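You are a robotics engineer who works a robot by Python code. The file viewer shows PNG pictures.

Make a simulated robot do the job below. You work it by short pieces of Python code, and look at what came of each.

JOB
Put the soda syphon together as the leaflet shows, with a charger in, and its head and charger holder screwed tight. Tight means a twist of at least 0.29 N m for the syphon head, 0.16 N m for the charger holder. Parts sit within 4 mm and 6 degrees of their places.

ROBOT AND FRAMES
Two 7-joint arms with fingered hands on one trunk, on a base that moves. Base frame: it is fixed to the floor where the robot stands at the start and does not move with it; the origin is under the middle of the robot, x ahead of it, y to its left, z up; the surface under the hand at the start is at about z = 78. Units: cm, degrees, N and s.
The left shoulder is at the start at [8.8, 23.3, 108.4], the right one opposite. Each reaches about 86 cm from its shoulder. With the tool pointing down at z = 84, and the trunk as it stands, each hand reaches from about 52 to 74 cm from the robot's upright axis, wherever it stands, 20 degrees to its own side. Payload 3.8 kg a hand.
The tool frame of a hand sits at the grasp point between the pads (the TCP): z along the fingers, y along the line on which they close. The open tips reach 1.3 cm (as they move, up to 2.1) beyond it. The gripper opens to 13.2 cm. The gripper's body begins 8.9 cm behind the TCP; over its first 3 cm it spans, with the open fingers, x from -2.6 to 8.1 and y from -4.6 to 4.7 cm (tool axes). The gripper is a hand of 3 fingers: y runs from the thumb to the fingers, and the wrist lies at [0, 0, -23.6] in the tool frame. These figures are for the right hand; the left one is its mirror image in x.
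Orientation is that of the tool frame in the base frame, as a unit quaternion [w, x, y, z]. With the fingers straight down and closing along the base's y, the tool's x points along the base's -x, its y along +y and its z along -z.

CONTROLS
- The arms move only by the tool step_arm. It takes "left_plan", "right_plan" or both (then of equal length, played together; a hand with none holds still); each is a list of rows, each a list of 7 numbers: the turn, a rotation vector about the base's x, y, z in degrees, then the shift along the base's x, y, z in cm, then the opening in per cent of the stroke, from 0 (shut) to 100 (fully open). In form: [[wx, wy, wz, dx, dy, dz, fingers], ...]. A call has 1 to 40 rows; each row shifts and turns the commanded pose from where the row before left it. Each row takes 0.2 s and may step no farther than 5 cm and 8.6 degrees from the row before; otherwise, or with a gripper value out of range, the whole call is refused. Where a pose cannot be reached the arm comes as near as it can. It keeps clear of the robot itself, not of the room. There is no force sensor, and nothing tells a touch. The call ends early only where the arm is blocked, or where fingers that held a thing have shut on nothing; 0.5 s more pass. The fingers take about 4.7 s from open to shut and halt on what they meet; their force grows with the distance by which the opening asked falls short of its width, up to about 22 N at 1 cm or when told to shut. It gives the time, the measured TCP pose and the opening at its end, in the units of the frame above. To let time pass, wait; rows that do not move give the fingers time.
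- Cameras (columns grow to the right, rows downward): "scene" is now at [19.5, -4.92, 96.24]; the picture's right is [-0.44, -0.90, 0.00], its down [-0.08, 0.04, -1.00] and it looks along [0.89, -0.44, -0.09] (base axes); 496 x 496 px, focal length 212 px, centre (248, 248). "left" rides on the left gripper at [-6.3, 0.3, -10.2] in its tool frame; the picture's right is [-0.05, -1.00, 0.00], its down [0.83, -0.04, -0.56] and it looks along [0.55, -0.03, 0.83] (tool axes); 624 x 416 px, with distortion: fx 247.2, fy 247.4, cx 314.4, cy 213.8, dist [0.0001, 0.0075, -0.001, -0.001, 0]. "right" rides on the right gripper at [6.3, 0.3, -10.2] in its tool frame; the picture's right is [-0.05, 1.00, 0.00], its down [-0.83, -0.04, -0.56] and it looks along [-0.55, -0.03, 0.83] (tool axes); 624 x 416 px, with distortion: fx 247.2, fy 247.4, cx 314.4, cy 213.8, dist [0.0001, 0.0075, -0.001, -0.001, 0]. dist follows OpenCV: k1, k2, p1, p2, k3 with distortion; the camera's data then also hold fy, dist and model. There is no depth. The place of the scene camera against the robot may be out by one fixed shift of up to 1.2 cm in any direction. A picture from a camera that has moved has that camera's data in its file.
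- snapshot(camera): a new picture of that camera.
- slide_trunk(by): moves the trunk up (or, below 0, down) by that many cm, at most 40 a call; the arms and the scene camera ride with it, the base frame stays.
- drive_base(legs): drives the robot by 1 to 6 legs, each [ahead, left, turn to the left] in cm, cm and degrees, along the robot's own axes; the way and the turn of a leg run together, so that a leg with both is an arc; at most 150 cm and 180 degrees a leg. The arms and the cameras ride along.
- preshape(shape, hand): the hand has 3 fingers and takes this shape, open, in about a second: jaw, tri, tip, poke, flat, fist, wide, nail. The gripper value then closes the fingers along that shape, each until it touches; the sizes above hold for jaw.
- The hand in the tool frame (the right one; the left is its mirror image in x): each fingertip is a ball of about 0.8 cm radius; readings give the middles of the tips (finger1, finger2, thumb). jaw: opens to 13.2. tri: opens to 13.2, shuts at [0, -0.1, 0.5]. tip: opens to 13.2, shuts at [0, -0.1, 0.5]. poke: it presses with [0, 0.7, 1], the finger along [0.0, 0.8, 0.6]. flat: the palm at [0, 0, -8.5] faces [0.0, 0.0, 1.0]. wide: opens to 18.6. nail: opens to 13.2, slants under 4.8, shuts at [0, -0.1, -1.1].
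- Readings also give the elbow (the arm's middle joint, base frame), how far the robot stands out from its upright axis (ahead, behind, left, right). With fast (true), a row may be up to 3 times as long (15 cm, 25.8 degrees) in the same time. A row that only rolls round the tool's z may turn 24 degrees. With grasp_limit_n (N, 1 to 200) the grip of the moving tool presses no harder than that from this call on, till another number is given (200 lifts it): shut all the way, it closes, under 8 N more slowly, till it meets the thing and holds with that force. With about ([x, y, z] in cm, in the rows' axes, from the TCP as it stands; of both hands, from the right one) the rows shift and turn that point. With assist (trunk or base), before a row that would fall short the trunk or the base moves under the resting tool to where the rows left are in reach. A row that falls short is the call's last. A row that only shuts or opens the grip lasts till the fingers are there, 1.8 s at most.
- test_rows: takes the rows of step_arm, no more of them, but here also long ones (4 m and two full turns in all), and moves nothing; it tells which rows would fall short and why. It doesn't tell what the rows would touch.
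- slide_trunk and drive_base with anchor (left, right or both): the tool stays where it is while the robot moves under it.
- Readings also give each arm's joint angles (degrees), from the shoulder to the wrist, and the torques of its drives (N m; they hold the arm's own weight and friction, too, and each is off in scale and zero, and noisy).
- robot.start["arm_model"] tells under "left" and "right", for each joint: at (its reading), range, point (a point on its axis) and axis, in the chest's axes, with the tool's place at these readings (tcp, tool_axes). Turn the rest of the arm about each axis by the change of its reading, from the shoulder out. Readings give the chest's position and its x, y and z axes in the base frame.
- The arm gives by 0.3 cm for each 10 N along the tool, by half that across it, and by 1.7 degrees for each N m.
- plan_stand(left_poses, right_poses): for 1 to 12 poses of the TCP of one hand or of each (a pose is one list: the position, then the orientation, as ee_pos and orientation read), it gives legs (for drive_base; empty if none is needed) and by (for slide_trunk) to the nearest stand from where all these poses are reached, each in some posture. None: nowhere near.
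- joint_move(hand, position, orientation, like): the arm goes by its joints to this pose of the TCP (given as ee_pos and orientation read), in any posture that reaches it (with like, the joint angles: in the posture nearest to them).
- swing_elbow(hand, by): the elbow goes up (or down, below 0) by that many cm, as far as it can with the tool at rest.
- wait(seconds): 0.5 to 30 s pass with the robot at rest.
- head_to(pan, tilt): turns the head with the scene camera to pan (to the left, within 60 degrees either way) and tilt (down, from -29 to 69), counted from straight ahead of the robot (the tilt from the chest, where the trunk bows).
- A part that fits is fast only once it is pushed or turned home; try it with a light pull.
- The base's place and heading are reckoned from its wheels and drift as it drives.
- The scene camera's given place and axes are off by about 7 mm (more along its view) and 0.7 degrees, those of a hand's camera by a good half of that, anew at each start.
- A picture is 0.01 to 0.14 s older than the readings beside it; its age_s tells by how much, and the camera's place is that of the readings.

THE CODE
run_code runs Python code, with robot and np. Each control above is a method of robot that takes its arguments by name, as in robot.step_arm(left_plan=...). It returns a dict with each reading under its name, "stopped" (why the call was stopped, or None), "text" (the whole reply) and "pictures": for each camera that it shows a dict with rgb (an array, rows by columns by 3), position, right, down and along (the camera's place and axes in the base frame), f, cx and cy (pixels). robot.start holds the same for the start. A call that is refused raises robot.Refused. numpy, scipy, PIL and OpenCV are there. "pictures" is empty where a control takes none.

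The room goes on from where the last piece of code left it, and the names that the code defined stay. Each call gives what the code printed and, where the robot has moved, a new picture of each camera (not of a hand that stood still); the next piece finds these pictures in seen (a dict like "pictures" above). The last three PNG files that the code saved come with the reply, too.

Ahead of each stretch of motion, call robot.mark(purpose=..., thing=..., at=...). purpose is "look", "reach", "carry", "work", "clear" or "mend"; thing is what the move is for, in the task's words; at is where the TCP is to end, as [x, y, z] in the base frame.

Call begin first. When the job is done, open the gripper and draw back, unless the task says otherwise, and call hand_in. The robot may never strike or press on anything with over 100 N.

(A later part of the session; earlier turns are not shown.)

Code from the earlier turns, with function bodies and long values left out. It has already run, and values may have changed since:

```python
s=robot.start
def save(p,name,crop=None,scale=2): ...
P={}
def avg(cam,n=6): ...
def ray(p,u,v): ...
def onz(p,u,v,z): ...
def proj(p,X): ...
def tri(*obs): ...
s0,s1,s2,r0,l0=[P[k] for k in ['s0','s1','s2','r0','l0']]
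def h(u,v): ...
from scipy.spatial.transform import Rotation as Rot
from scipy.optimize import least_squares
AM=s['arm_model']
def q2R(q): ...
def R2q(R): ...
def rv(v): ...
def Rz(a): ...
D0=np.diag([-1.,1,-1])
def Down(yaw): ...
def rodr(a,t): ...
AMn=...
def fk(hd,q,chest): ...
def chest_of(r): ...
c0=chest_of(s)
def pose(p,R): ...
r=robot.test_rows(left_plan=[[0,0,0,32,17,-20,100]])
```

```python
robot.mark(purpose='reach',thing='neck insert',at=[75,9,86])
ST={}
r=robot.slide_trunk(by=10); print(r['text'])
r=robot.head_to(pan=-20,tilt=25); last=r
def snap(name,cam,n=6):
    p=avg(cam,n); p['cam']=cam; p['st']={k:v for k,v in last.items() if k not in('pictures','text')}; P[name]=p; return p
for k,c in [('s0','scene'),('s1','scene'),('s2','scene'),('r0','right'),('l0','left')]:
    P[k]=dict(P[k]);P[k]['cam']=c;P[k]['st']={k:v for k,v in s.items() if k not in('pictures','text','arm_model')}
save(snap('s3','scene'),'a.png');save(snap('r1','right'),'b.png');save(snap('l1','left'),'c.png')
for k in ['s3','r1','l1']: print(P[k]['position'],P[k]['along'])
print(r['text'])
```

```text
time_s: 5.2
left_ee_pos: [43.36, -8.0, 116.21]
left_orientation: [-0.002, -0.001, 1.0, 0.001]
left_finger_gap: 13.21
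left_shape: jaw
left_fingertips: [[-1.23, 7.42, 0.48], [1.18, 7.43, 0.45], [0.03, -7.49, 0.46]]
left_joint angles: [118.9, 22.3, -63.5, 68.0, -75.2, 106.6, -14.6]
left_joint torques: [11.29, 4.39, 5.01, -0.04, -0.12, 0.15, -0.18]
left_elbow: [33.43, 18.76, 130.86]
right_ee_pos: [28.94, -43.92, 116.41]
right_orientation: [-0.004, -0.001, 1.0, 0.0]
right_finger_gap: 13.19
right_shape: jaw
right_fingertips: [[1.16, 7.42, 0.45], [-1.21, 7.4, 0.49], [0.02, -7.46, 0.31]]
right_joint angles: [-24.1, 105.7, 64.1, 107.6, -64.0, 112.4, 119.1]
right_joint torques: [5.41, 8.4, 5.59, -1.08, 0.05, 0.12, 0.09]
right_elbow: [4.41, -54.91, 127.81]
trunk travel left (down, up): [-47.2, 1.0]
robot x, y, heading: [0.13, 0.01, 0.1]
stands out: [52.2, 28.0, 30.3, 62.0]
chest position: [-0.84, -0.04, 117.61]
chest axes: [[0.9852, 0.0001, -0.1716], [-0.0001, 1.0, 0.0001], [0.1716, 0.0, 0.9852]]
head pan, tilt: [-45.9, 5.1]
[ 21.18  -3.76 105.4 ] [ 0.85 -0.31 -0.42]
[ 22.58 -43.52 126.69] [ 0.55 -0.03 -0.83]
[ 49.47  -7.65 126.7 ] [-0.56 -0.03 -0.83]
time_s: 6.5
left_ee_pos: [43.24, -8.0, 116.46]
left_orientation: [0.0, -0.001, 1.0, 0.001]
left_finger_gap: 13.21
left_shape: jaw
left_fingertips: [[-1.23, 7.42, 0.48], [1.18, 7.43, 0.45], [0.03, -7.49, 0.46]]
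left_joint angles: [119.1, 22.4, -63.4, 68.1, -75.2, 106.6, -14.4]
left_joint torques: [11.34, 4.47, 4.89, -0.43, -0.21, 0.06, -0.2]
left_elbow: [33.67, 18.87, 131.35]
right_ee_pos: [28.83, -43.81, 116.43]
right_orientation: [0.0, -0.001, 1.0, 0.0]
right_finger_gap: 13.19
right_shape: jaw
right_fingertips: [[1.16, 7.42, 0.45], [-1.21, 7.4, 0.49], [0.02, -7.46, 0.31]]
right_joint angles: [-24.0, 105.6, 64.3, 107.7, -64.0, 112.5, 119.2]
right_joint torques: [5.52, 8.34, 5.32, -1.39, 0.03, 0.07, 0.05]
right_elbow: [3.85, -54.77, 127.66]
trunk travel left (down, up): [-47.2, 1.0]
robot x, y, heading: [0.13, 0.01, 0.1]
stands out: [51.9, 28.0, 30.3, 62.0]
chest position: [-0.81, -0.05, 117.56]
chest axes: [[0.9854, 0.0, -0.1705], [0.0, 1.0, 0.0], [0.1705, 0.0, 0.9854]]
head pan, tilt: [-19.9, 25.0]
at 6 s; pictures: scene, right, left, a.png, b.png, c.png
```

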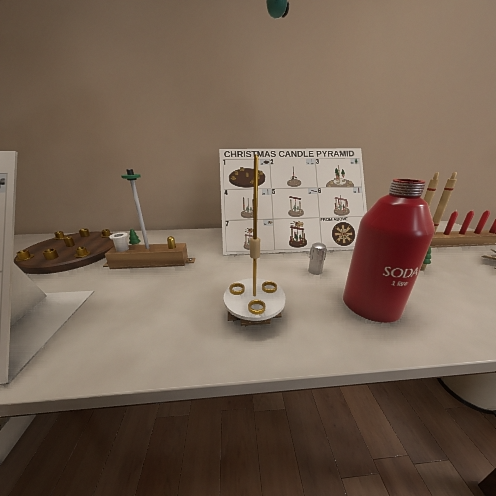

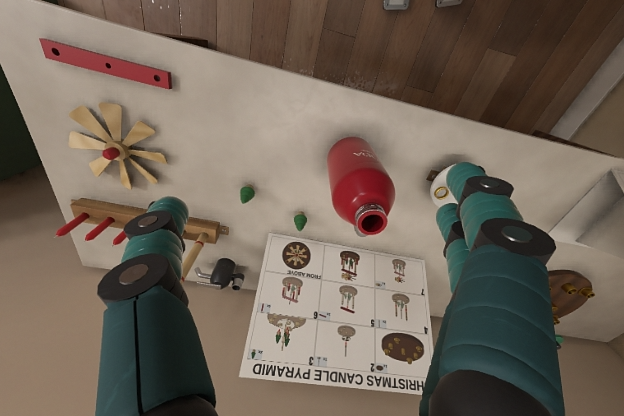

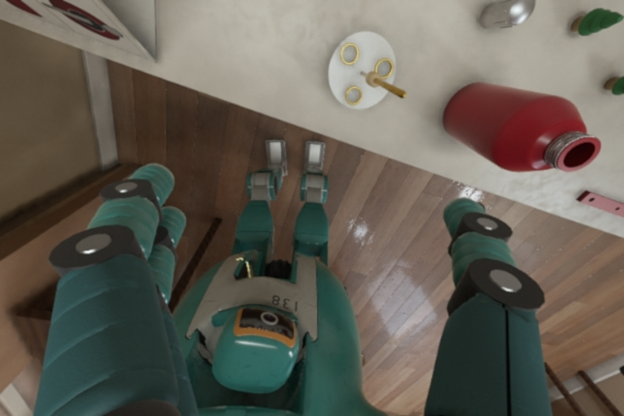

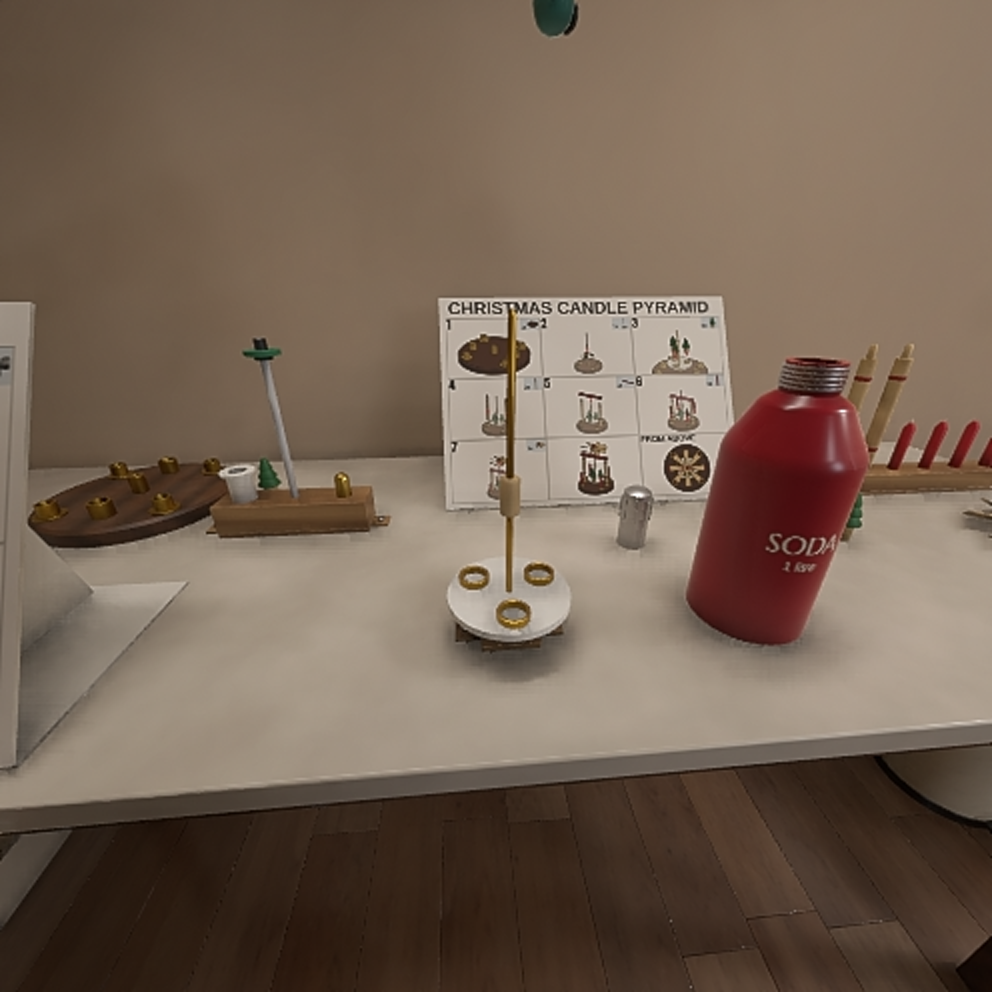

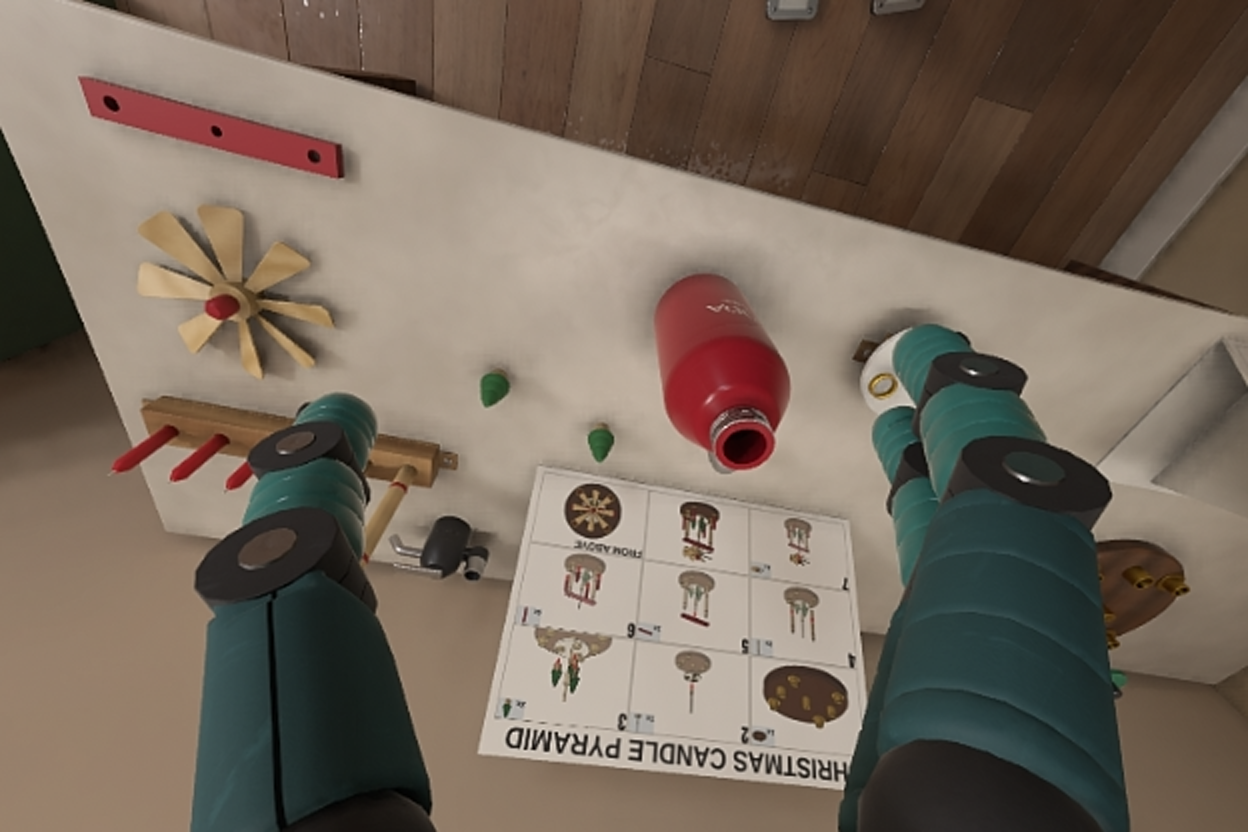

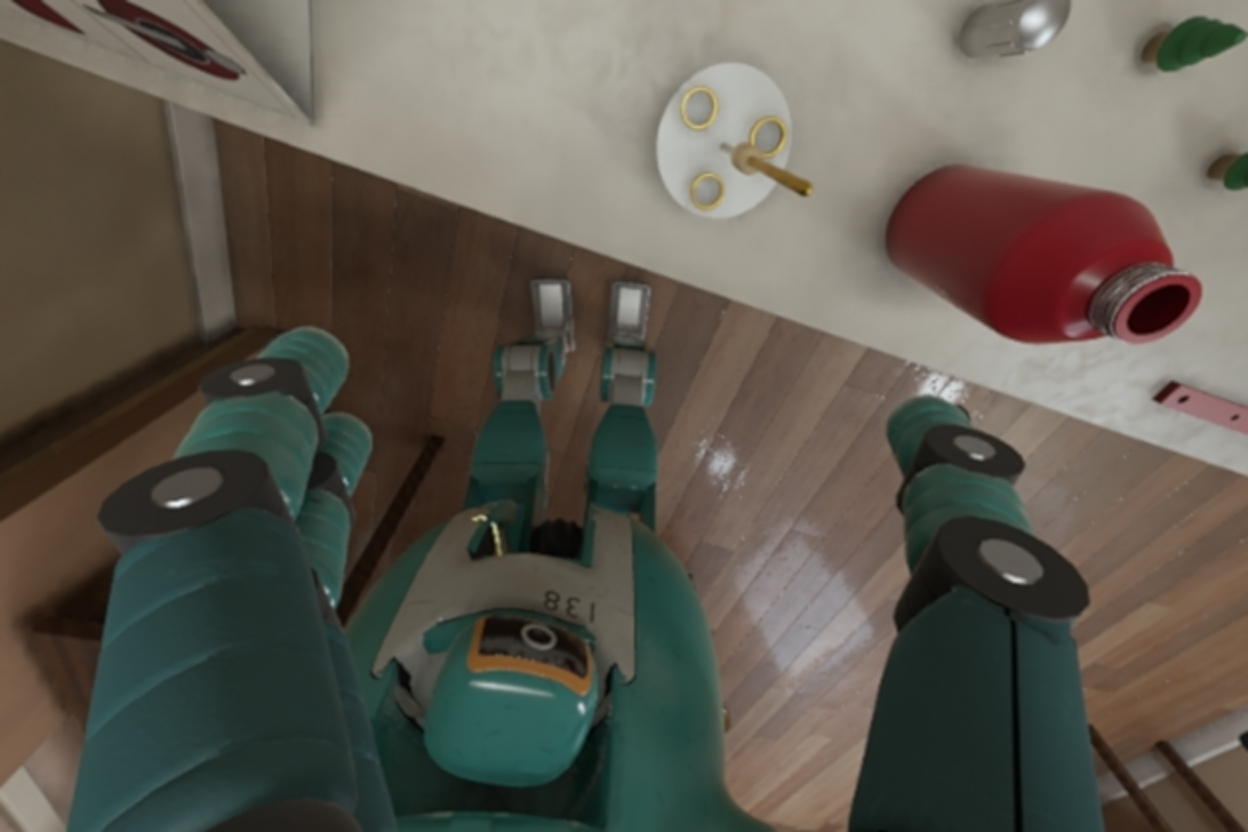

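```python
OBS={
'rod':dict(s0=(220,163.5),s2=h(210,313),s3=h(512,310),l0=h(931,253),l1=h(809,191)),
'mouth':dict(s0=(359.5,193),s2=h(514,397),s3=h(818,360),r0=h(786,560),r1=h(745,444),l1=h(1161,308)),
'rA':dict(s0=(203,311),s2=h(181,653),s3=h(474,574),l0=h(719,110),l1=h(700,107)),
'rB':dict(s0=(241,308),s2=h(281,633),s3=h(539,571),l0=h(806,148),l1=h(768,137),r1=h(882,386)),
'rC':dict(s0=(225,323),s2=h(231,674),s3=h(513,611),l0=h(728,215),l1=h(707,191)),
'xBR':dict(r0=h(525,522),r1=h(538,465)),
'xBL':dict(r0=h(884,577),r1=h(850,519),s0=(192,296),s2=h(173,622),s3=h(446,510),s1=h(905,632)),
'xTL':dict(s0=(193,197),s1=h(912,372),s2=h(174,387),s3=h(438,297)),
'xTR':dict(s0=(319.5,199),s2=h(467,403),s3=h(722,296),r1=h(478,753)),
'sBR':dict(s1=h(472,677),s3=h(15,767),l0=h(228,127),l1=h(312,121)),
'sTR':dict(s1=h(573,361),s3=h(33,303)),
't1':dict(r0=h(459,467),r1=h(487,407),s2=h(590,535),s0=(396,272)),
't2':dict(r0=h(595,528),r1=h(599,462),l1=h(1246,33)),
'holder':dict(s0=(292,273.5),s2=h(406,551),s3=h(638,489),l1=h(1048,14)),
'hole':dict(r0=h(236,170),r1=h(314,156),l1=h(1184,399)),
'tube':dict(s0=(98.7,202.3),s1=(349.5,203),s3=h(260,340),r0=h(1219,819)),
'ins':dict(s0=(73,272.7),s1=(322.5,264),s3=h(238,469),r0=h(1127,655)),
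'chg':dict(s0=(134.2,272.6),s1=(376.3,272.7),s3=h(341,473)),
}
CAL={c:np.zeros(6) for c in ['scene','left','right']}
def corr(p,cal=None):
    c=(cal if cal is not None else CAL)[p['cam']]
    R=np.array([p['right'],p['down'],p['along']]).T
    q=dict(p); q['position']=np.array(p['position'])+R@c[:3]
    if len(c)>6: q['position']=q['position']+Rz(p['st']['robot x, y, heading'][2])@c[6:9]
    R2=R@rv(c[3:6]); q['right'],q['down'],q['along']=R2.T
    return q
def ba(OBS):
    names=list(OBS)
    X0=[tri(*[(P[k],*uv) for k,uv in OBS[n].items()])[0] for n in names]
    def un(x): return {'left':x[:6],'right':x[6:12],'scene':x[12:21]},x[21:].reshape(-1,3)
    def f(x):
        cal,X=un(x); C={k:corr(P[k],cal) for k in set(k for n in names for k in OBS[n])}; res=[]
        for n,Xi in zip(names,X):
            for k,uv in OBS[n].items(): res+=list((proj(C[k],Xi)-uv)/0.6)
        for c in ['left','right']: res+=list(cal[c]/0.3)
        res+=list(cal['scene']/np.array([.4,.4,.8,.5,.5,.5,.5,.5,.5]))
        return np.array(res)
    o=least_squares(f,np.r_[np.zeros(21),np.ravel(X0)],loss='soft_l1')
    cal,X=un(o.x)
    for n,Xi in zip(names,X): print(n,Xi,{k:round(float(np.linalg.norm(proj(corr(P[k],cal),Xi)-uv)),1) for k,uv in OBS[n].items()})
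    print(cal); return cal,dict(zip(names,X))
CAL,W=ba(OBS)
C=lambda k:corr(P[k])
print('edge',onz(C('r1'),*h(40,0),78),onz(C('r1'),*h(1245,318),78),onz(C('l1'),*h(0,44),78),onz(C('l1'),*h(1248,472),78))
print('back',onz(C('r1'),*h(165,530),78),onz(C('r1'),*h(1215,684),78))
print('socket',tri((C('r0'),*h(450,648)),(C('r1'),*h(473,575))))
print('post',tri((C('s3'),*h(866,379)),(C('r1'),*h(365,557))),onz(C('r1'),*h(408,470),81.5))
print('feet',onz(C('l1'),*h(630,283),5))
save(P['r1'],'a.png',(170,215,280,310),9)
```

```text
rod [ 46.77 -15.08 104.12] {'s0': 0.7, 's2': 0.0, 's3': 0.4, 'l0': 0.1, 'l1': 0.4}
mouth [ 41.58 -36.58 100.67] {'s0': 0.1, 's2': 0.2, 's3': 0.1, 'r0': 0.2, 'r1': 1.3, 'l1': 0.9}
rA [ 49.26 -12.72  83.02] {'s0': 0.8, 's2': 0.2, 's3': 0.5, 'l0': 0.2, 'l1': 0.3}
rB [ 47.66 -18.23  82.99] {'s0': 0.6, 's2': 0.7, 's3': 0.6, 'l0': 0.6, 'l1': 0.3, 'r1': 1.3}
rC [ 43.73 -14.12  83.04] {'s0': 0.5, 's2': 0.3, 's3': 0.2, 'l0': 0.2, 'l1': 0.4}
xBR [ 57.47 -55.27  80.89] {'r0': 0.0, 'r1': 0.0}
xBL [ 70.57 -15.39  78.56] {'r0': 1.1, 'r1': 0.0, 's0': 0.1, 's2': 0.2, 's3': 0.4, 's1': 0.9}
xTL [ 85.81 -19.7  104.83] {'s0': 0.2, 's1': 0.1, 's2': 0.1, 's3': 0.0}
xTR [ 73.34 -59.82 104.64] {'s0': 0.3, 's2': 0.8, 's3': 0.6, 'r1': 0.5}
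sBR [46.39 18.49 78.52] {'s1': 0.4, 's3': 0.3, 'l0': 0.1, 'l1': 0.2}
sTR [ 61.14  14.54 104.72] {'s1': 0.1, 's3': 0.0}
t1 [ 47.22 -58.45  84.52] {'r0': 0.9, 'r1': 0.6, 's2': 0.6, 's0': 0.2}
t2 [ 54.74 -47.76  84.51] {'r0': 1.3, 'r1': 0.3, 'l1': 0.2}
holder [ 55.26 -34.08  85.18] {'s0': 0.1, 's2': 0.2, 's3': 0.1, 'l1': 0.1}
hole [ 25.39 -69.41  79.69] {'r0': 1.2, 'r1': 0.8, 'l1': 0.2}
tube [ 74.49   2.88 100.81] {'s0': 1.1, 's1': 0.8, 's3': 0.2, 'r0': 0.4}
ins [75.65  8.68 86.14] {'s0': 0.7, 's1': 0.4, 's3': 0.6, 'r0': 0.4}
chg [72.69 -2.95 85.28] {'s0': 0.5, 's1': 0.4, 's3': 0.5}
{'left': array([-0.15, -0.14,  0.01,  0.1 ,  0.18,  0.04]), 'right': array([-0.05, -0.04, -0.24,  0.03,  0.75,  0.01]), 'scene': array([ 0.35,  0.73, -0.97, -0.42,  0.38,  0.59,  0.12, -0.34, -0.16])}
edge [ 15.18 -85.71  78.  ] [44.51 19.9  78.  ] [49.56 40.41 78.  ] [ 14.82 -86.17  78.  ]
back [  67.98 -107.31   78.  ] [115.68  58.84  78.  ]
socket (array([ 68.72, -63.79,  87.16]), [0.01, 0.01])
post (array([ 56.5 , -69.26,  94.84]), [0.16, 0.16]) [ 56.94 -70.19  81.5 ]
feet [11.65 -9.77  5.  ]
at 6 s; pictures: a.png
```

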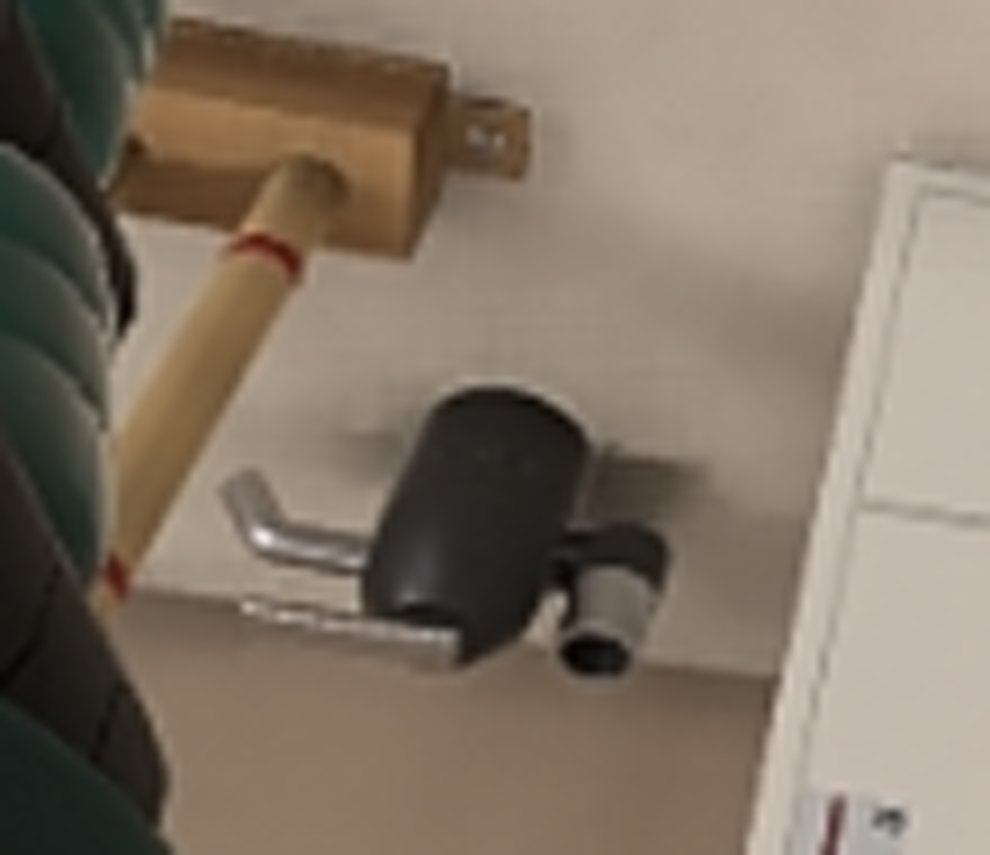

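```python
TH=-15.3
def uv2(u,v,z=0): return Rz(TH)@np.array([u,v,z],float)
def touv(p): return Rz(-TH)@np.array(p,float)
print('plate low',tri((C('l1'),*h(557,555)),(C('l0'),*h(550,535))))
for z in [70,75,80,85,90,95]: print(z,onz(C('l1'),*h(557,555),z),onz(C('l1'),*h(520,503),z),onz(C('l1'),*h(630,517),z),onz(C('l1'),*h(690,590),z))
print('chair',onz(C('l0'),*h(1105,750),0),onz(C('l0'),*h(1180,767),0))
c1=chest_of(last)
def chest_at(u,v,hd):
    p=uv2(u,v); return p+Rz(hd)@(c1[0]-[0.13,0,0]),Rz(hd)@c1[1]
def ik(hd,p,R,chest,q0,elbow=None,we=0.02):
    m=AMn[hd]
    def f(q):
        pp,RR,pts,_=fk(hd,q,chest)
        r=[pp-p,np.degrees(Rot.from_matrix(RR@R.T).as_rotvec())*0.5]
        r.append((pts[3]-elbow)*we if elbow is not None else (q-q0)*0.002)
        return np.concatenate(r)
    lo,hi=m['rng'][:,0]+1,m['rng'][:,1]-1
    o=least_squares(f,np.clip(q0,lo+.1,hi-.1),bounds=(lo,hi))
    pp,RR,pts,_=fk(hd,o.x,chest)
    return o.x,float(np.linalg.norm(f(o.x)[:6])),pts
ch=chest_at(9,-12,TH-15)
q0=np.array(last['left_joint angles'])
for n,p,R in [('ins',W['ins'],Down(75)),('insup',W['ins']+[0,0,26],Down(75)),('tube',W['tube'],Down(75)),('tubeup',W['tube']+[0,0,26],Down(75)),('chg',W['chg'],Down(-105)),('m',W['mouth'],Down(55)),('m+',W['mouth']+[0,0,25],Down(55)),('hold',W['holder']-[0,0,1.5],Down(55))]:
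    q,e,pts=ik('left',p,R,ch,q0); print(n,q.round(),round(e,2),'elbow',touv(pts[3]),'sh',touv(pts[1]))
qr=np.array(last['right_joint angles'])
def Side(az,dn,up=True):
    z=Rz(az)@np.array([np.cos(np.radians(dn)),0,-np.sin(np.radians(dn))])
    x=np.array([0,0,1.])-z*z[2]; x/=np.linalg.norm(x)
    if not up: x=-x
    return np.array([x,np.cross(z,x),z]).T
for az in [15,35,55,75]:
  for up in [True,False]:
    q,e,pts=ik('right',np.r_[W['mouth'][:2],89],Side(az,15,up),ch,qr); print(az,up,q.round(),round(e,2),'elbow',touv(pts[3]))
ch2=chest_at(11,-50,TH-45)
for yaw in [-105,75]:
    q,e,pts=ik('left',uv2(84.6,-48,83),Down(yaw),ch2,q0); print('head',q.round(),round(e,2),'elbow',touv(pts[3]),'sh',touv(pts[1]))
save(P['s2'],'a.png',(300,0,440,190),6)
save(P['s0'],'b.png',(40,0,260,160),5)
```

```text
plate low (array([165.04, -24.41, 228.68]), [1.6, 1.6])
70 [-14.01   1.02  70.  ] [-2.76  6.37 70.  ] [ -4.75 -10.6   70.  ] [-21.7  -22.13  70.  ]
75 [-8.39  0.27 75.  ] [ 1.87  5.15 75.  ] [  0.04 -10.32  75.  ] [-15.41 -20.84  75.  ]
80 [-2.78 -0.48 80.  ] [ 6.49  3.92 80.  ] [  4.84 -10.05  80.  ] [ -9.11 -19.55  80.  ]
85 [ 2.83 -1.24 85.  ] [11.11  2.7  85.  ] [ 9.64 -9.77 85.  ] [ -2.82 -18.25  85.  ]
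90 [ 8.45 -1.99 90.  ] [15.73  1.47 90.  ] [14.44 -9.5  90.  ] [  3.48 -16.96  90.  ]
95 [14.06 -2.74 95.  ] [20.35  0.25 95.  ] [19.23 -9.22 95.  ] [  9.77 -15.67  95.  ]
chair [-206.63 -257.43    0.  ] [-220.43 -303.49   -0.  ]
ins [ 72.  79. -79.  62. -78.  72.  13.] 0.0 elbow [ 42.23  31.93 118.27] sh [ 18.23  10.2  118.21]
insup [ 99.  82. -74.  54. -82. 105.  10.] 0.0 elbow [ 41.94  30.32 127.71] sh [ 18.38   9.86 119.1 ]
tube [ 88.  81. -76.  69. -79.  90.  22.] 0.0 elbow [ 42.43  30.97 124.1 ] sh [ 18.37   9.98 118.73]
tubeup [ 130.   58. -134.   14.  -46.  114.   -7.] 0.15 elbow [ 45.13  16.81 136.31] sh [ 18.03   9.65 120.11]
chg [  73.   71.  -74.   71.  -87.   75. -149.] 0.0 elbow [ 44.74  28.7  116.51] sh [ 18.24  10.18 118.24]
m [103.  34. -74.  94. -82.  90.  77.] 0.0 elbow [ 50.16   5.59 123.65] sh [ 18.36   9.82 119.25]
m+ [130.  34. -71.  67. -62. 110.  64.] 0.0 elbow [ 44.15   2.79 137.97] sh [ 18.02   9.65 120.11]
hold [ 84.  34. -76.  73. -97.  80.  52.] 0.0 elbow [ 50.16   8.5  112.74] sh [ 18.35  10.03 118.6 ]
15 True [ 22.  41. -45. 125.   3. -30. 125.] 0.0 elbow [  8.54 -56.45  92.52]
15 False [-65. 146.  45. 133. -44. -36.  52.] 12.1 elbow [ 18.87 -60.78 128.95]
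35 True [-65. 146.  44. 126.  99.  27.  79.] 11.1 elbow [ 18.85 -60.82 128.92]
35 False [-65. 146.  44. 126. -81. -27.  79.] 11.11 elbow [ 18.85 -60.82 128.92]
55 True [-65. 146.  45. 118.  57.  29. 113.] 12.2 elbow [ 18.88 -60.78 128.95]
55 False [-65. 146.  45. 118.  57.  29. -67.] 12.2 elbow [ 18.88 -60.78 128.95]
75 True [-65. 146.  48. 112.  29.  38. 133.] 15.03 elbow [ 18.94 -60.71 129.04]
75 False [-65. 146.  48. 112.  29.  38. -47.] 15.03 elbow [ 18.94 -60.71 129.04]
head [  67.   73.  -71.   58.  -83.   73. -136.] 0.0 elbow [ 61.94 -30.45 115.16] sh [ 30.06 -35.3  118.06]
head [ 70.  73. -79.  58. -79.  70.  44.] 0.0 elbow [ 62.07 -30.8  116.19] sh [ 30.08 -35.37 118.17]
at 6 s; pictures: a.png, b.png
```

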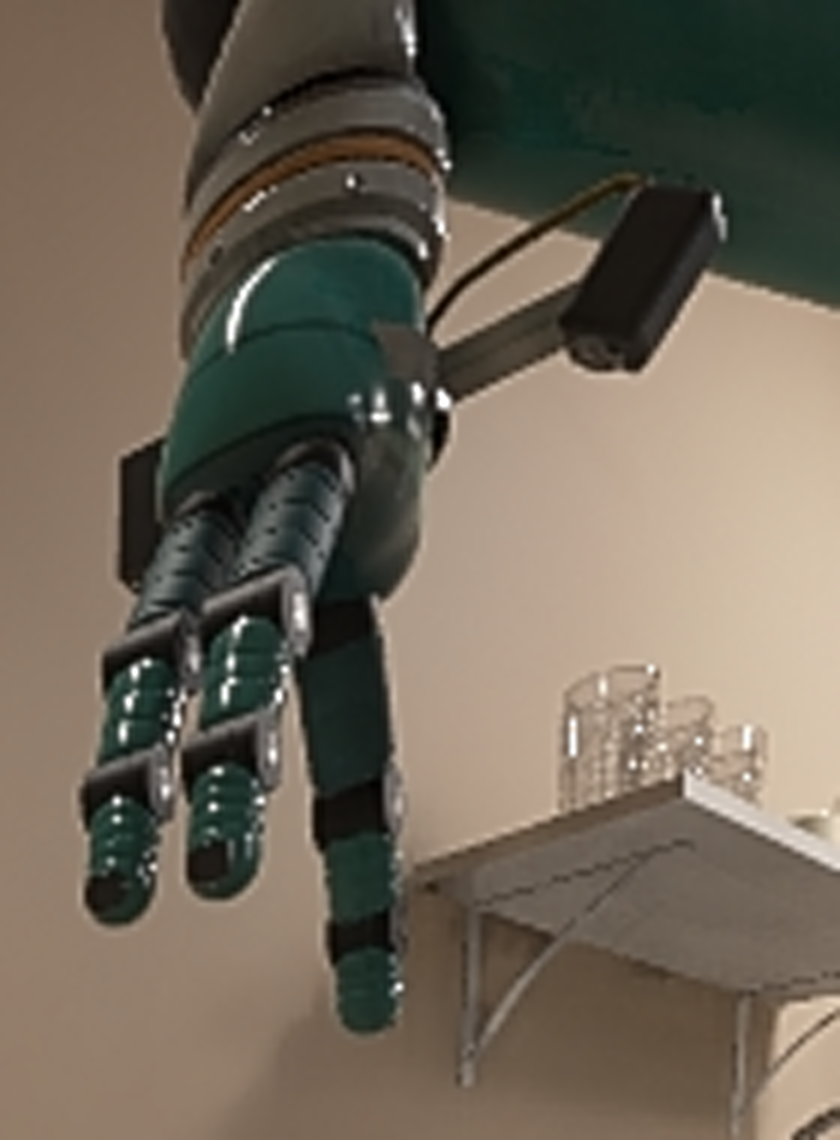

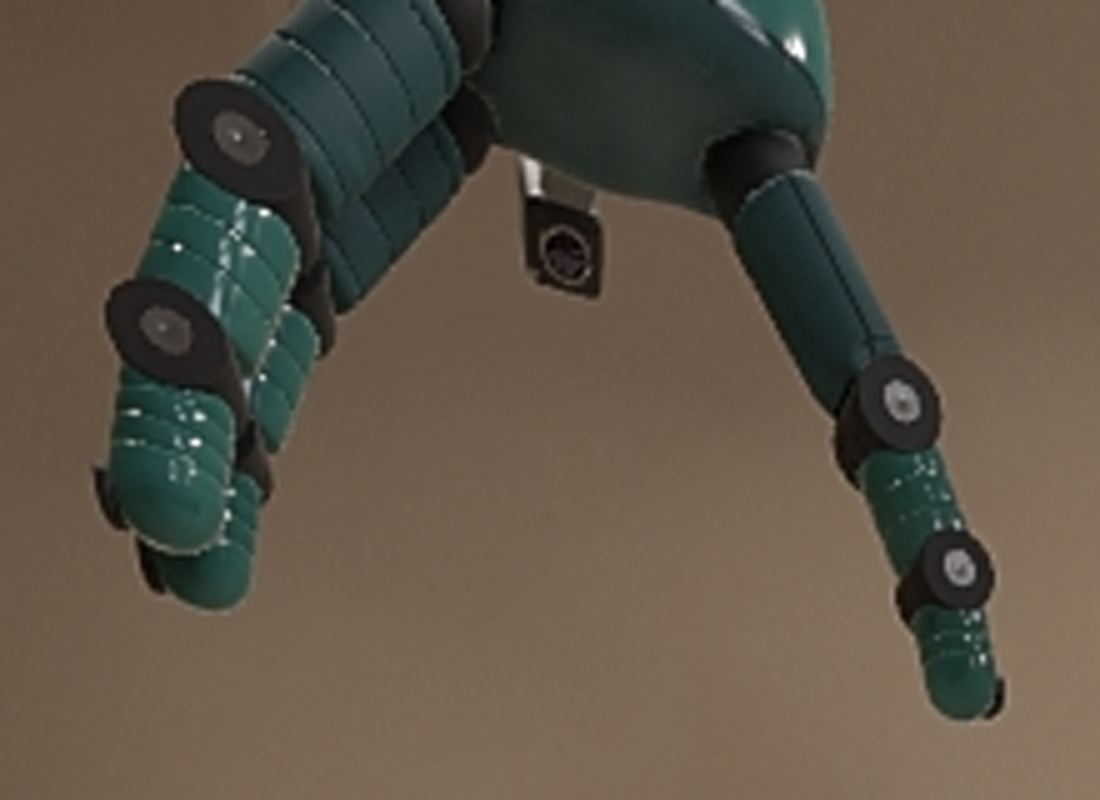

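```python
def brief(r,hd='left'):
    print('stopped',r['stopped'],'t',r['time_s'],'base',r['robot x, y, heading'],'head',r['head pan, tilt'])
    for k in ['ee_pos','orientation','finger_gap','fingertips','joint angles','joint torques','elbow']: print(' ',hd,k,r[hd+'_'+k])
def leg_to(x,y,hd):
    x0,y0,h0=last['robot x, y, heading']; th=hd-h0
    d=Rz(-h0-th/2)@np.array([x-x0,y-y0,0])/np.sinc(np.radians(th/2)/np.pi)
    return [float(d[0]),float(d[1]),float(th)]
STAND1=(*uv2(11,-11)[:2],TH-15)
robot.mark(purpose='reach',thing='neck insert',at=[75.6,8.7,86])
last=robot.drive_base(legs=[leg_to(*STAND1)]); print(last['text'])
```

```text
time_s: 8.8
left_ee_pos: [40.82, -42.32, 116.44]
left_orientation: [0.001, 0.263, 0.965, 0.002]
left_finger_gap: 13.21
left_shape: jaw
left_fingertips: [[-1.23, 7.42, 0.48], [1.18, 7.43, 0.45], [0.03, -7.49, 0.46]]
left_joint angles: [119.1, 22.4, -63.4, 68.2, -75.2, 106.6, -14.4]
left_joint torques: [11.53, 4.27, 4.88, -0.66, -0.2, 0.15, -0.21]
left_elbow: [46.01, -14.19, 131.12]
right_ee_pos: [10.18, -65.85, 116.46]
right_orientation: [-0.001, 0.264, 0.965, 0.0]
right_finger_gap: 13.19
right_shape: jaw
right_fingertips: [[1.16, 7.42, 0.45], [-1.21, 7.4, 0.49], [0.02, -7.46, 0.31]]
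right_joint angles: [-24.0, 105.6, 64.4, 107.7, -64.0, 112.6, 119.2]
right_joint torques: [5.18, 8.74, 5.46, -1.64, 0.07, 0.12, 0.06]
right_elbow: [-16.86, -62.54, 127.63]
trunk travel left (down, up): [-47.2, 1.0]
robot x, y, heading: [7.59, -13.72, -30.5]
stands out: [52.0, 28.0, 30.3, 62.0]
chest position: [6.94, -13.01, 117.52]
chest axes: [[0.8484, -0.5011, -0.1709], [0.5086, 0.861, 0.0005], [0.1469, -0.0873, 0.9853]]
head pan, tilt: [-19.9, 25.0]
at 9 s; pictures: scene, right, left
```

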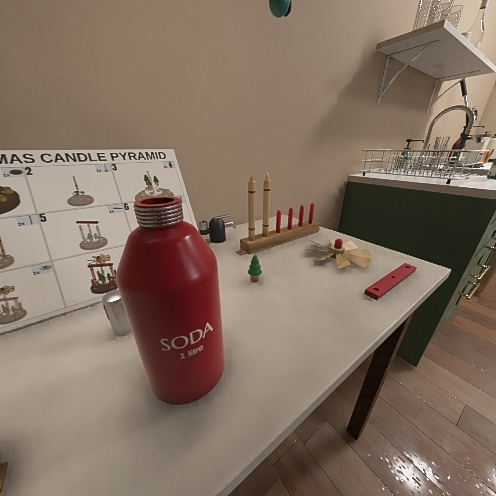

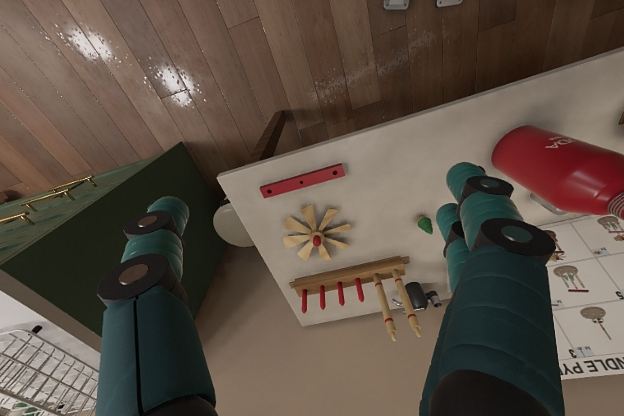

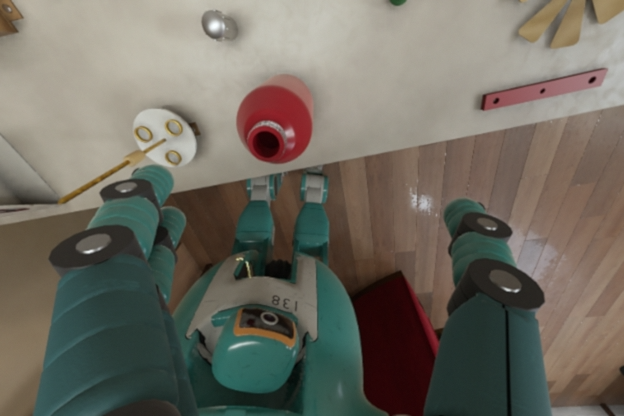

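```python
snap('s4','scene');snap('r2','right');snap('l2','left')
save(P['l2'],'a.png')
im=np.clip(P['l2']['rgb'].astype(float)*2.2,0,255)
save(im,'b.png',(320,230,624,416),4)
save(P['s4'],'c.png',(110,170,260,270),8)
for z in [0,20,45]: print(z,touv(onz(C('l2'),400,271,z)),touv(onz(C('l2'),354,294,z)),touv(onz(C('l2'),438,342,z)))
```

```text
0 [-87.59 -63.73   0.  ] [-106.04  -27.81    0.  ] [-191.47  -96.36   -0.  ]
20 [-64.78 -58.6   20.  ] [-80.32 -28.35  20.  ] [-152.25  -86.08   20.  ]
45 [-36.27 -52.18  45.  ] [-48.16 -29.03  45.  ] [-103.22  -73.22   45.  ]
at 9 s; pictures: a.png, b.png, c.png
```

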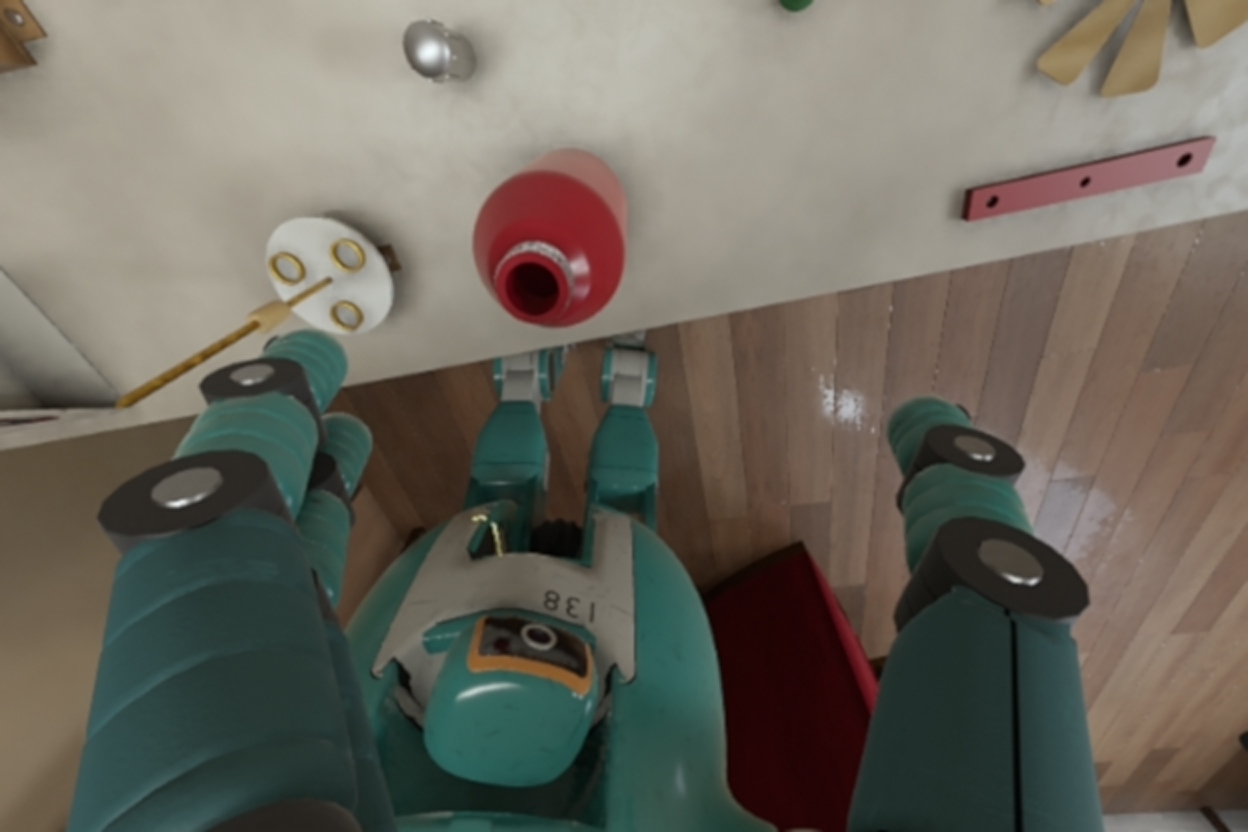

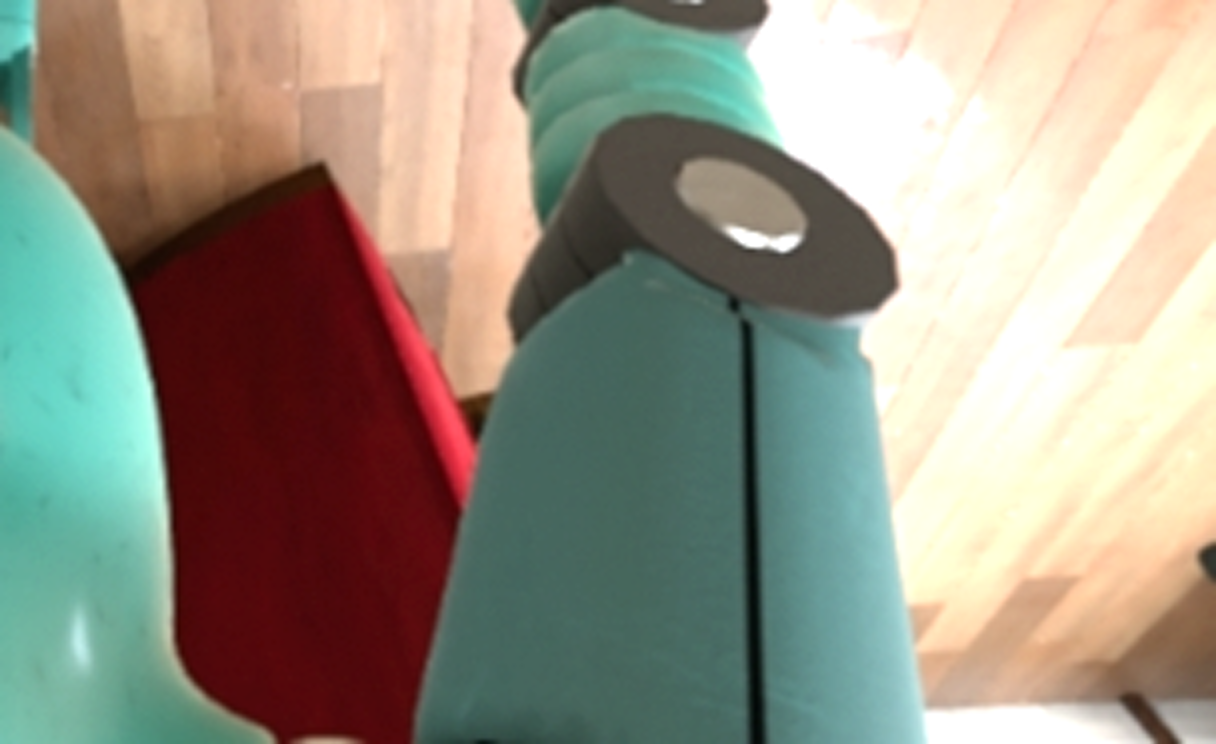

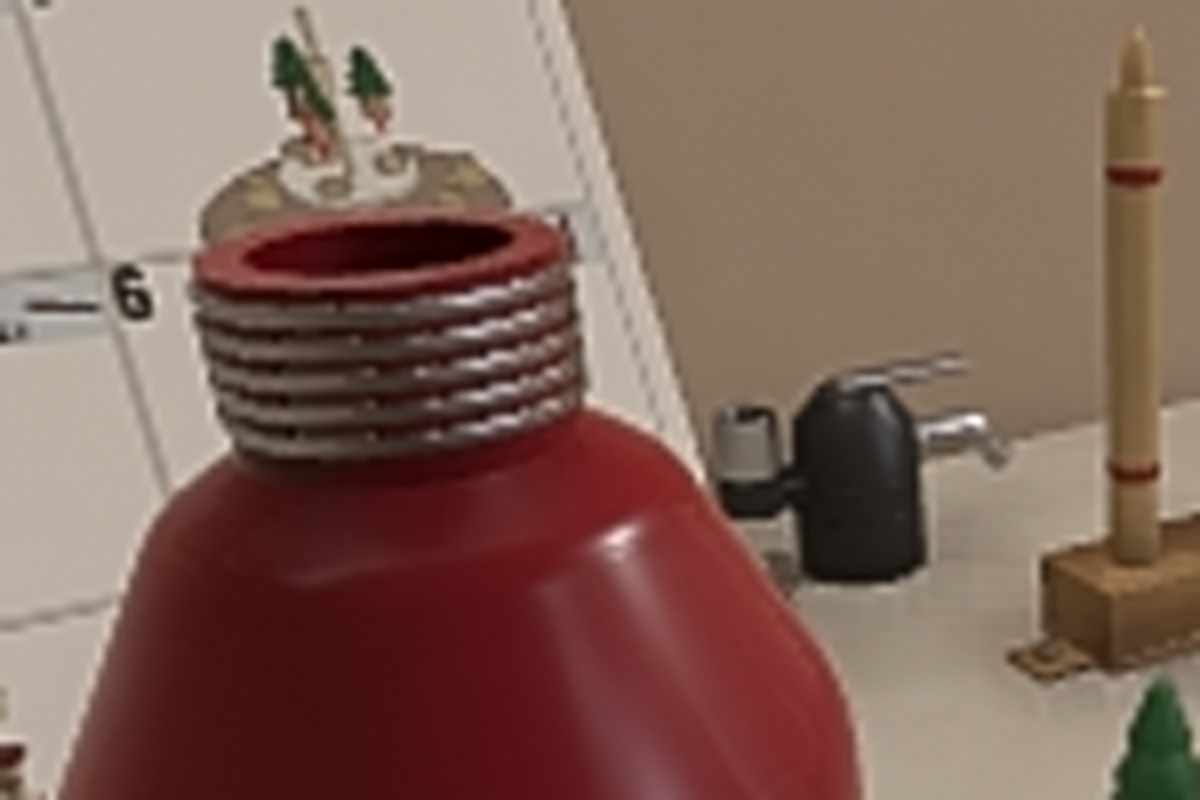

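```python
def Rcam(p): return np.array([p['right'],p['down'],p['along']]).T
def mount(hd):
    L=[p for p in P.values() if p['cam']==hd]
    Rm=Rot.from_matrix([q2R(p['st'][hd+'_orientation']).T@Rcam(p) for p in L]).mean().as_matrix()
    tm=np.array([q2R(p['st'][hd+'_orientation']).T@(p['position']-np.array(p['st'][hd+'_ee_pos'])) for p in L])
    return Rm,tm
for hd in ['left','right']: print(np.array2string(mount(hd)[0].T,precision=4),mount(hd)[1])
def _m(sg):
    a=np.array([sg*0.5550,-0.0295,0.8313]);a/=np.linalg.norm(a)
    r=np.array([-0.0528,-sg*0.9986,0]);r-=a*(r@a);r/=np.linalg.norm(r)
    return np.array([r,np.cross(a,r),a]).T
MNT={'left':(_m(1),np.array([-6.25,0.35,-10.22])),'right':(_m(-1),np.array([6.25,0.35,-10.22]))}
def tool_of(p):
    Rm,tm=MNT[p['cam']]; R=Rot.from_matrix(Rcam(p)@Rm.T).as_matrix(); return p['position']-R@tm,R
def now(hd):
    p=dict(robot.snapshot(camera=hd)['pictures'][hd]);p['cam']=hd; return tool_of(p)
GR={'left':100.,'right':100.}
from scipy.interpolate import PchipInterpolator
def rows_to(hd,way,v=3.0,w=7.0,start=None,ease=True,nmin=2):
    # way: list of (pos,R,grip); a smooth path through them
    p0,R0=start if start is not None else now(hd)
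    ps=[np.array(p0,float)];Rs=[R0];gs=[GR[hd]];t=[0.]
    for p,R,g in way:
        p=ps[-1] if p is None else np.array(p,float);R=Rs[-1] if R is None else R;g=gs[-1] if g is None else g
        a=np.degrees(Rot.from_matrix(R@Rs[-1].T).magnitude())
        t.append(t[-1]+max(np.linalg.norm(p-ps[-1])/v,a/w,abs(g-gs[-1])/4.5,1e-3));ps.append(p);Rs.append(R);gs.append(g)
    from scipy.spatial.transform import Slerp
    f=PchipInterpolator(t,np.array(ps));sl=Slerp(t,Rot.from_matrix(Rs))
    n=max(nmin,int(np.ceil(t[-1]))+(2 if ease else 0))
    while True:
        wt=np.ones(n)
        if ease and n>=5: wt[0]=wt[-1]=0.33;wt[1]=wt[-2]=0.7
        ts=np.minimum(np.r_[0,np.cumsum(wt)]/wt.sum()*t[-1],t[-1])
        pp=f(ts);RR=sl(ts);gg=np.interp(ts,t,gs)
        rows=[list(map(float,np.r_[np.degrees((RR[i+1]*RR[i].inv()).as_rotvec()),pp[i+1]-pp[i],gg[i+1]])) for i in range(n)]
        A=np.array(rows)
        if np.linalg.norm(A[:,:3],axis=1).max()<8.5 and np.linalg.norm(A[:,3:6],axis=1).max()<4.9: return rows
        n+=1
def play(hd,rows,**kw):
    global last
    for i in range(0,len(rows),40):
        last=robot.step_arm(**{hd+'_plan':rows[i:i+40]},**kw)
        GR[hd]=rows[i:i+40][-1][6]
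        if last['stopped']: print('STOPPED',last['stopped']); break
    return last
def go(hd,way,test=True,lim=None,**kw):
    rows=rows_to(hd,way,**kw)
    if test:
        t=robot.test_rows(**{hd+'_plan':rows[:40]})['text']
        if 'fall short' in t: print(t); return None
    r=play(hd,rows,**({'grasp_limit_n':lim} if lim else {})); brief(r,hd); return r
U=uv2(1,0);V=uv2(0,1)
R_ins=rv(-U*7)@Down(TH+90)
print(R_ins[:,2],touv(R_ins[:,2]))
p_pre=W['ins']-R_ins[:,2]*18
rows=rows_to('left',[(uv2(68,18,112),Down(TH+75),55),(p_pre,R_ins,50)])
print(len(rows),robot.test_rows(left_plan=rows)['text'])
```

```text
[[-0.0519 -0.9987  0.0006]
 [ 0.8302 -0.0435 -0.5558]
 [ 0.5551 -0.0284  0.8313]] [[ -6.25   0.34 -10.13]
 [ -6.23   0.36 -10.24]
 [ -6.25   0.35 -10.22]]
[[-0.0518  0.9987  0.0008]
 [-0.8312 -0.0427 -0.5543]
 [-0.5535 -0.0294  0.8323]] [[  6.17   0.48 -10.37]
 [  6.25   0.3  -10.26]
 [  6.36   0.43 -10.25]]
[-0.03 -0.12 -0.99] [-0.   -0.12 -0.99]
25 every row is in reach
left fingertips at the last pose, as now bent (base frame): [[69.4, 13.9, 103.5], [68.8, 11.6, 103.8], [83.4, 8.8, 103.7]]
at 9 s; pictures: scene
```

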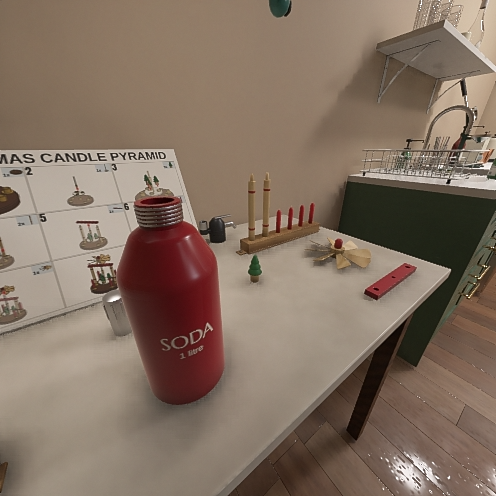

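```python
def _m(sg):
    a=np.array([sg*0.5545,-0.0288,0.8317]);a/=np.linalg.norm(a)
    r=np.array([-0.0519,-sg*0.9987,0]);r-=a*(r@a);r/=np.linalg.norm(r)
    return np.array([r,np.cross(a,r),a]).T
MNT={'left':(_m(1),np.array([-6.26,0.33,-10.22])),'right':(_m(-1),np.array([6.26,0.33,-10.22]))}
robot.mark(purpose='reach',thing='neck insert',at=[75.6,8.7,86])
last=robot.head_to(pan=50,tilt=12)
go('left',[(uv2(68,18,112),Down(TH+75),55),(p_pre,R_ins,50)])
print(p_pre,now('left')[0])
save(snap('s5','scene'),'a.png');save(snap('l3','left'),'b.png')
```

```text
stopped None t 16.0 base [7.6, -13.73, -30.5] head [45.8, 11.9]
  left ee_pos [76.35, 10.86, 104.08]
  left orientation [-0.05, -0.607, 0.793, -0.038]
  left finger_gap 6.61
  left fingertips [[-1.22, 4.07, 0.5], [1.25, 4.15, 0.52], [-0.06, -4.21, 0.4]]
  left joint angles [92.1, 90.8, -83.7, 63.9, -67.7, 89.6, 8.5]
  left joint torques [7.04, 3.51, 5.18, -0.36, -0.05, -0.04, -0.17]
  left elbow [48.8, 23.15, 126.58]
[ 76.23  10.79 104.  ] [ 76.22  10.89 103.95]
at 16 s; pictures: scene, left, a.png, b.png
```

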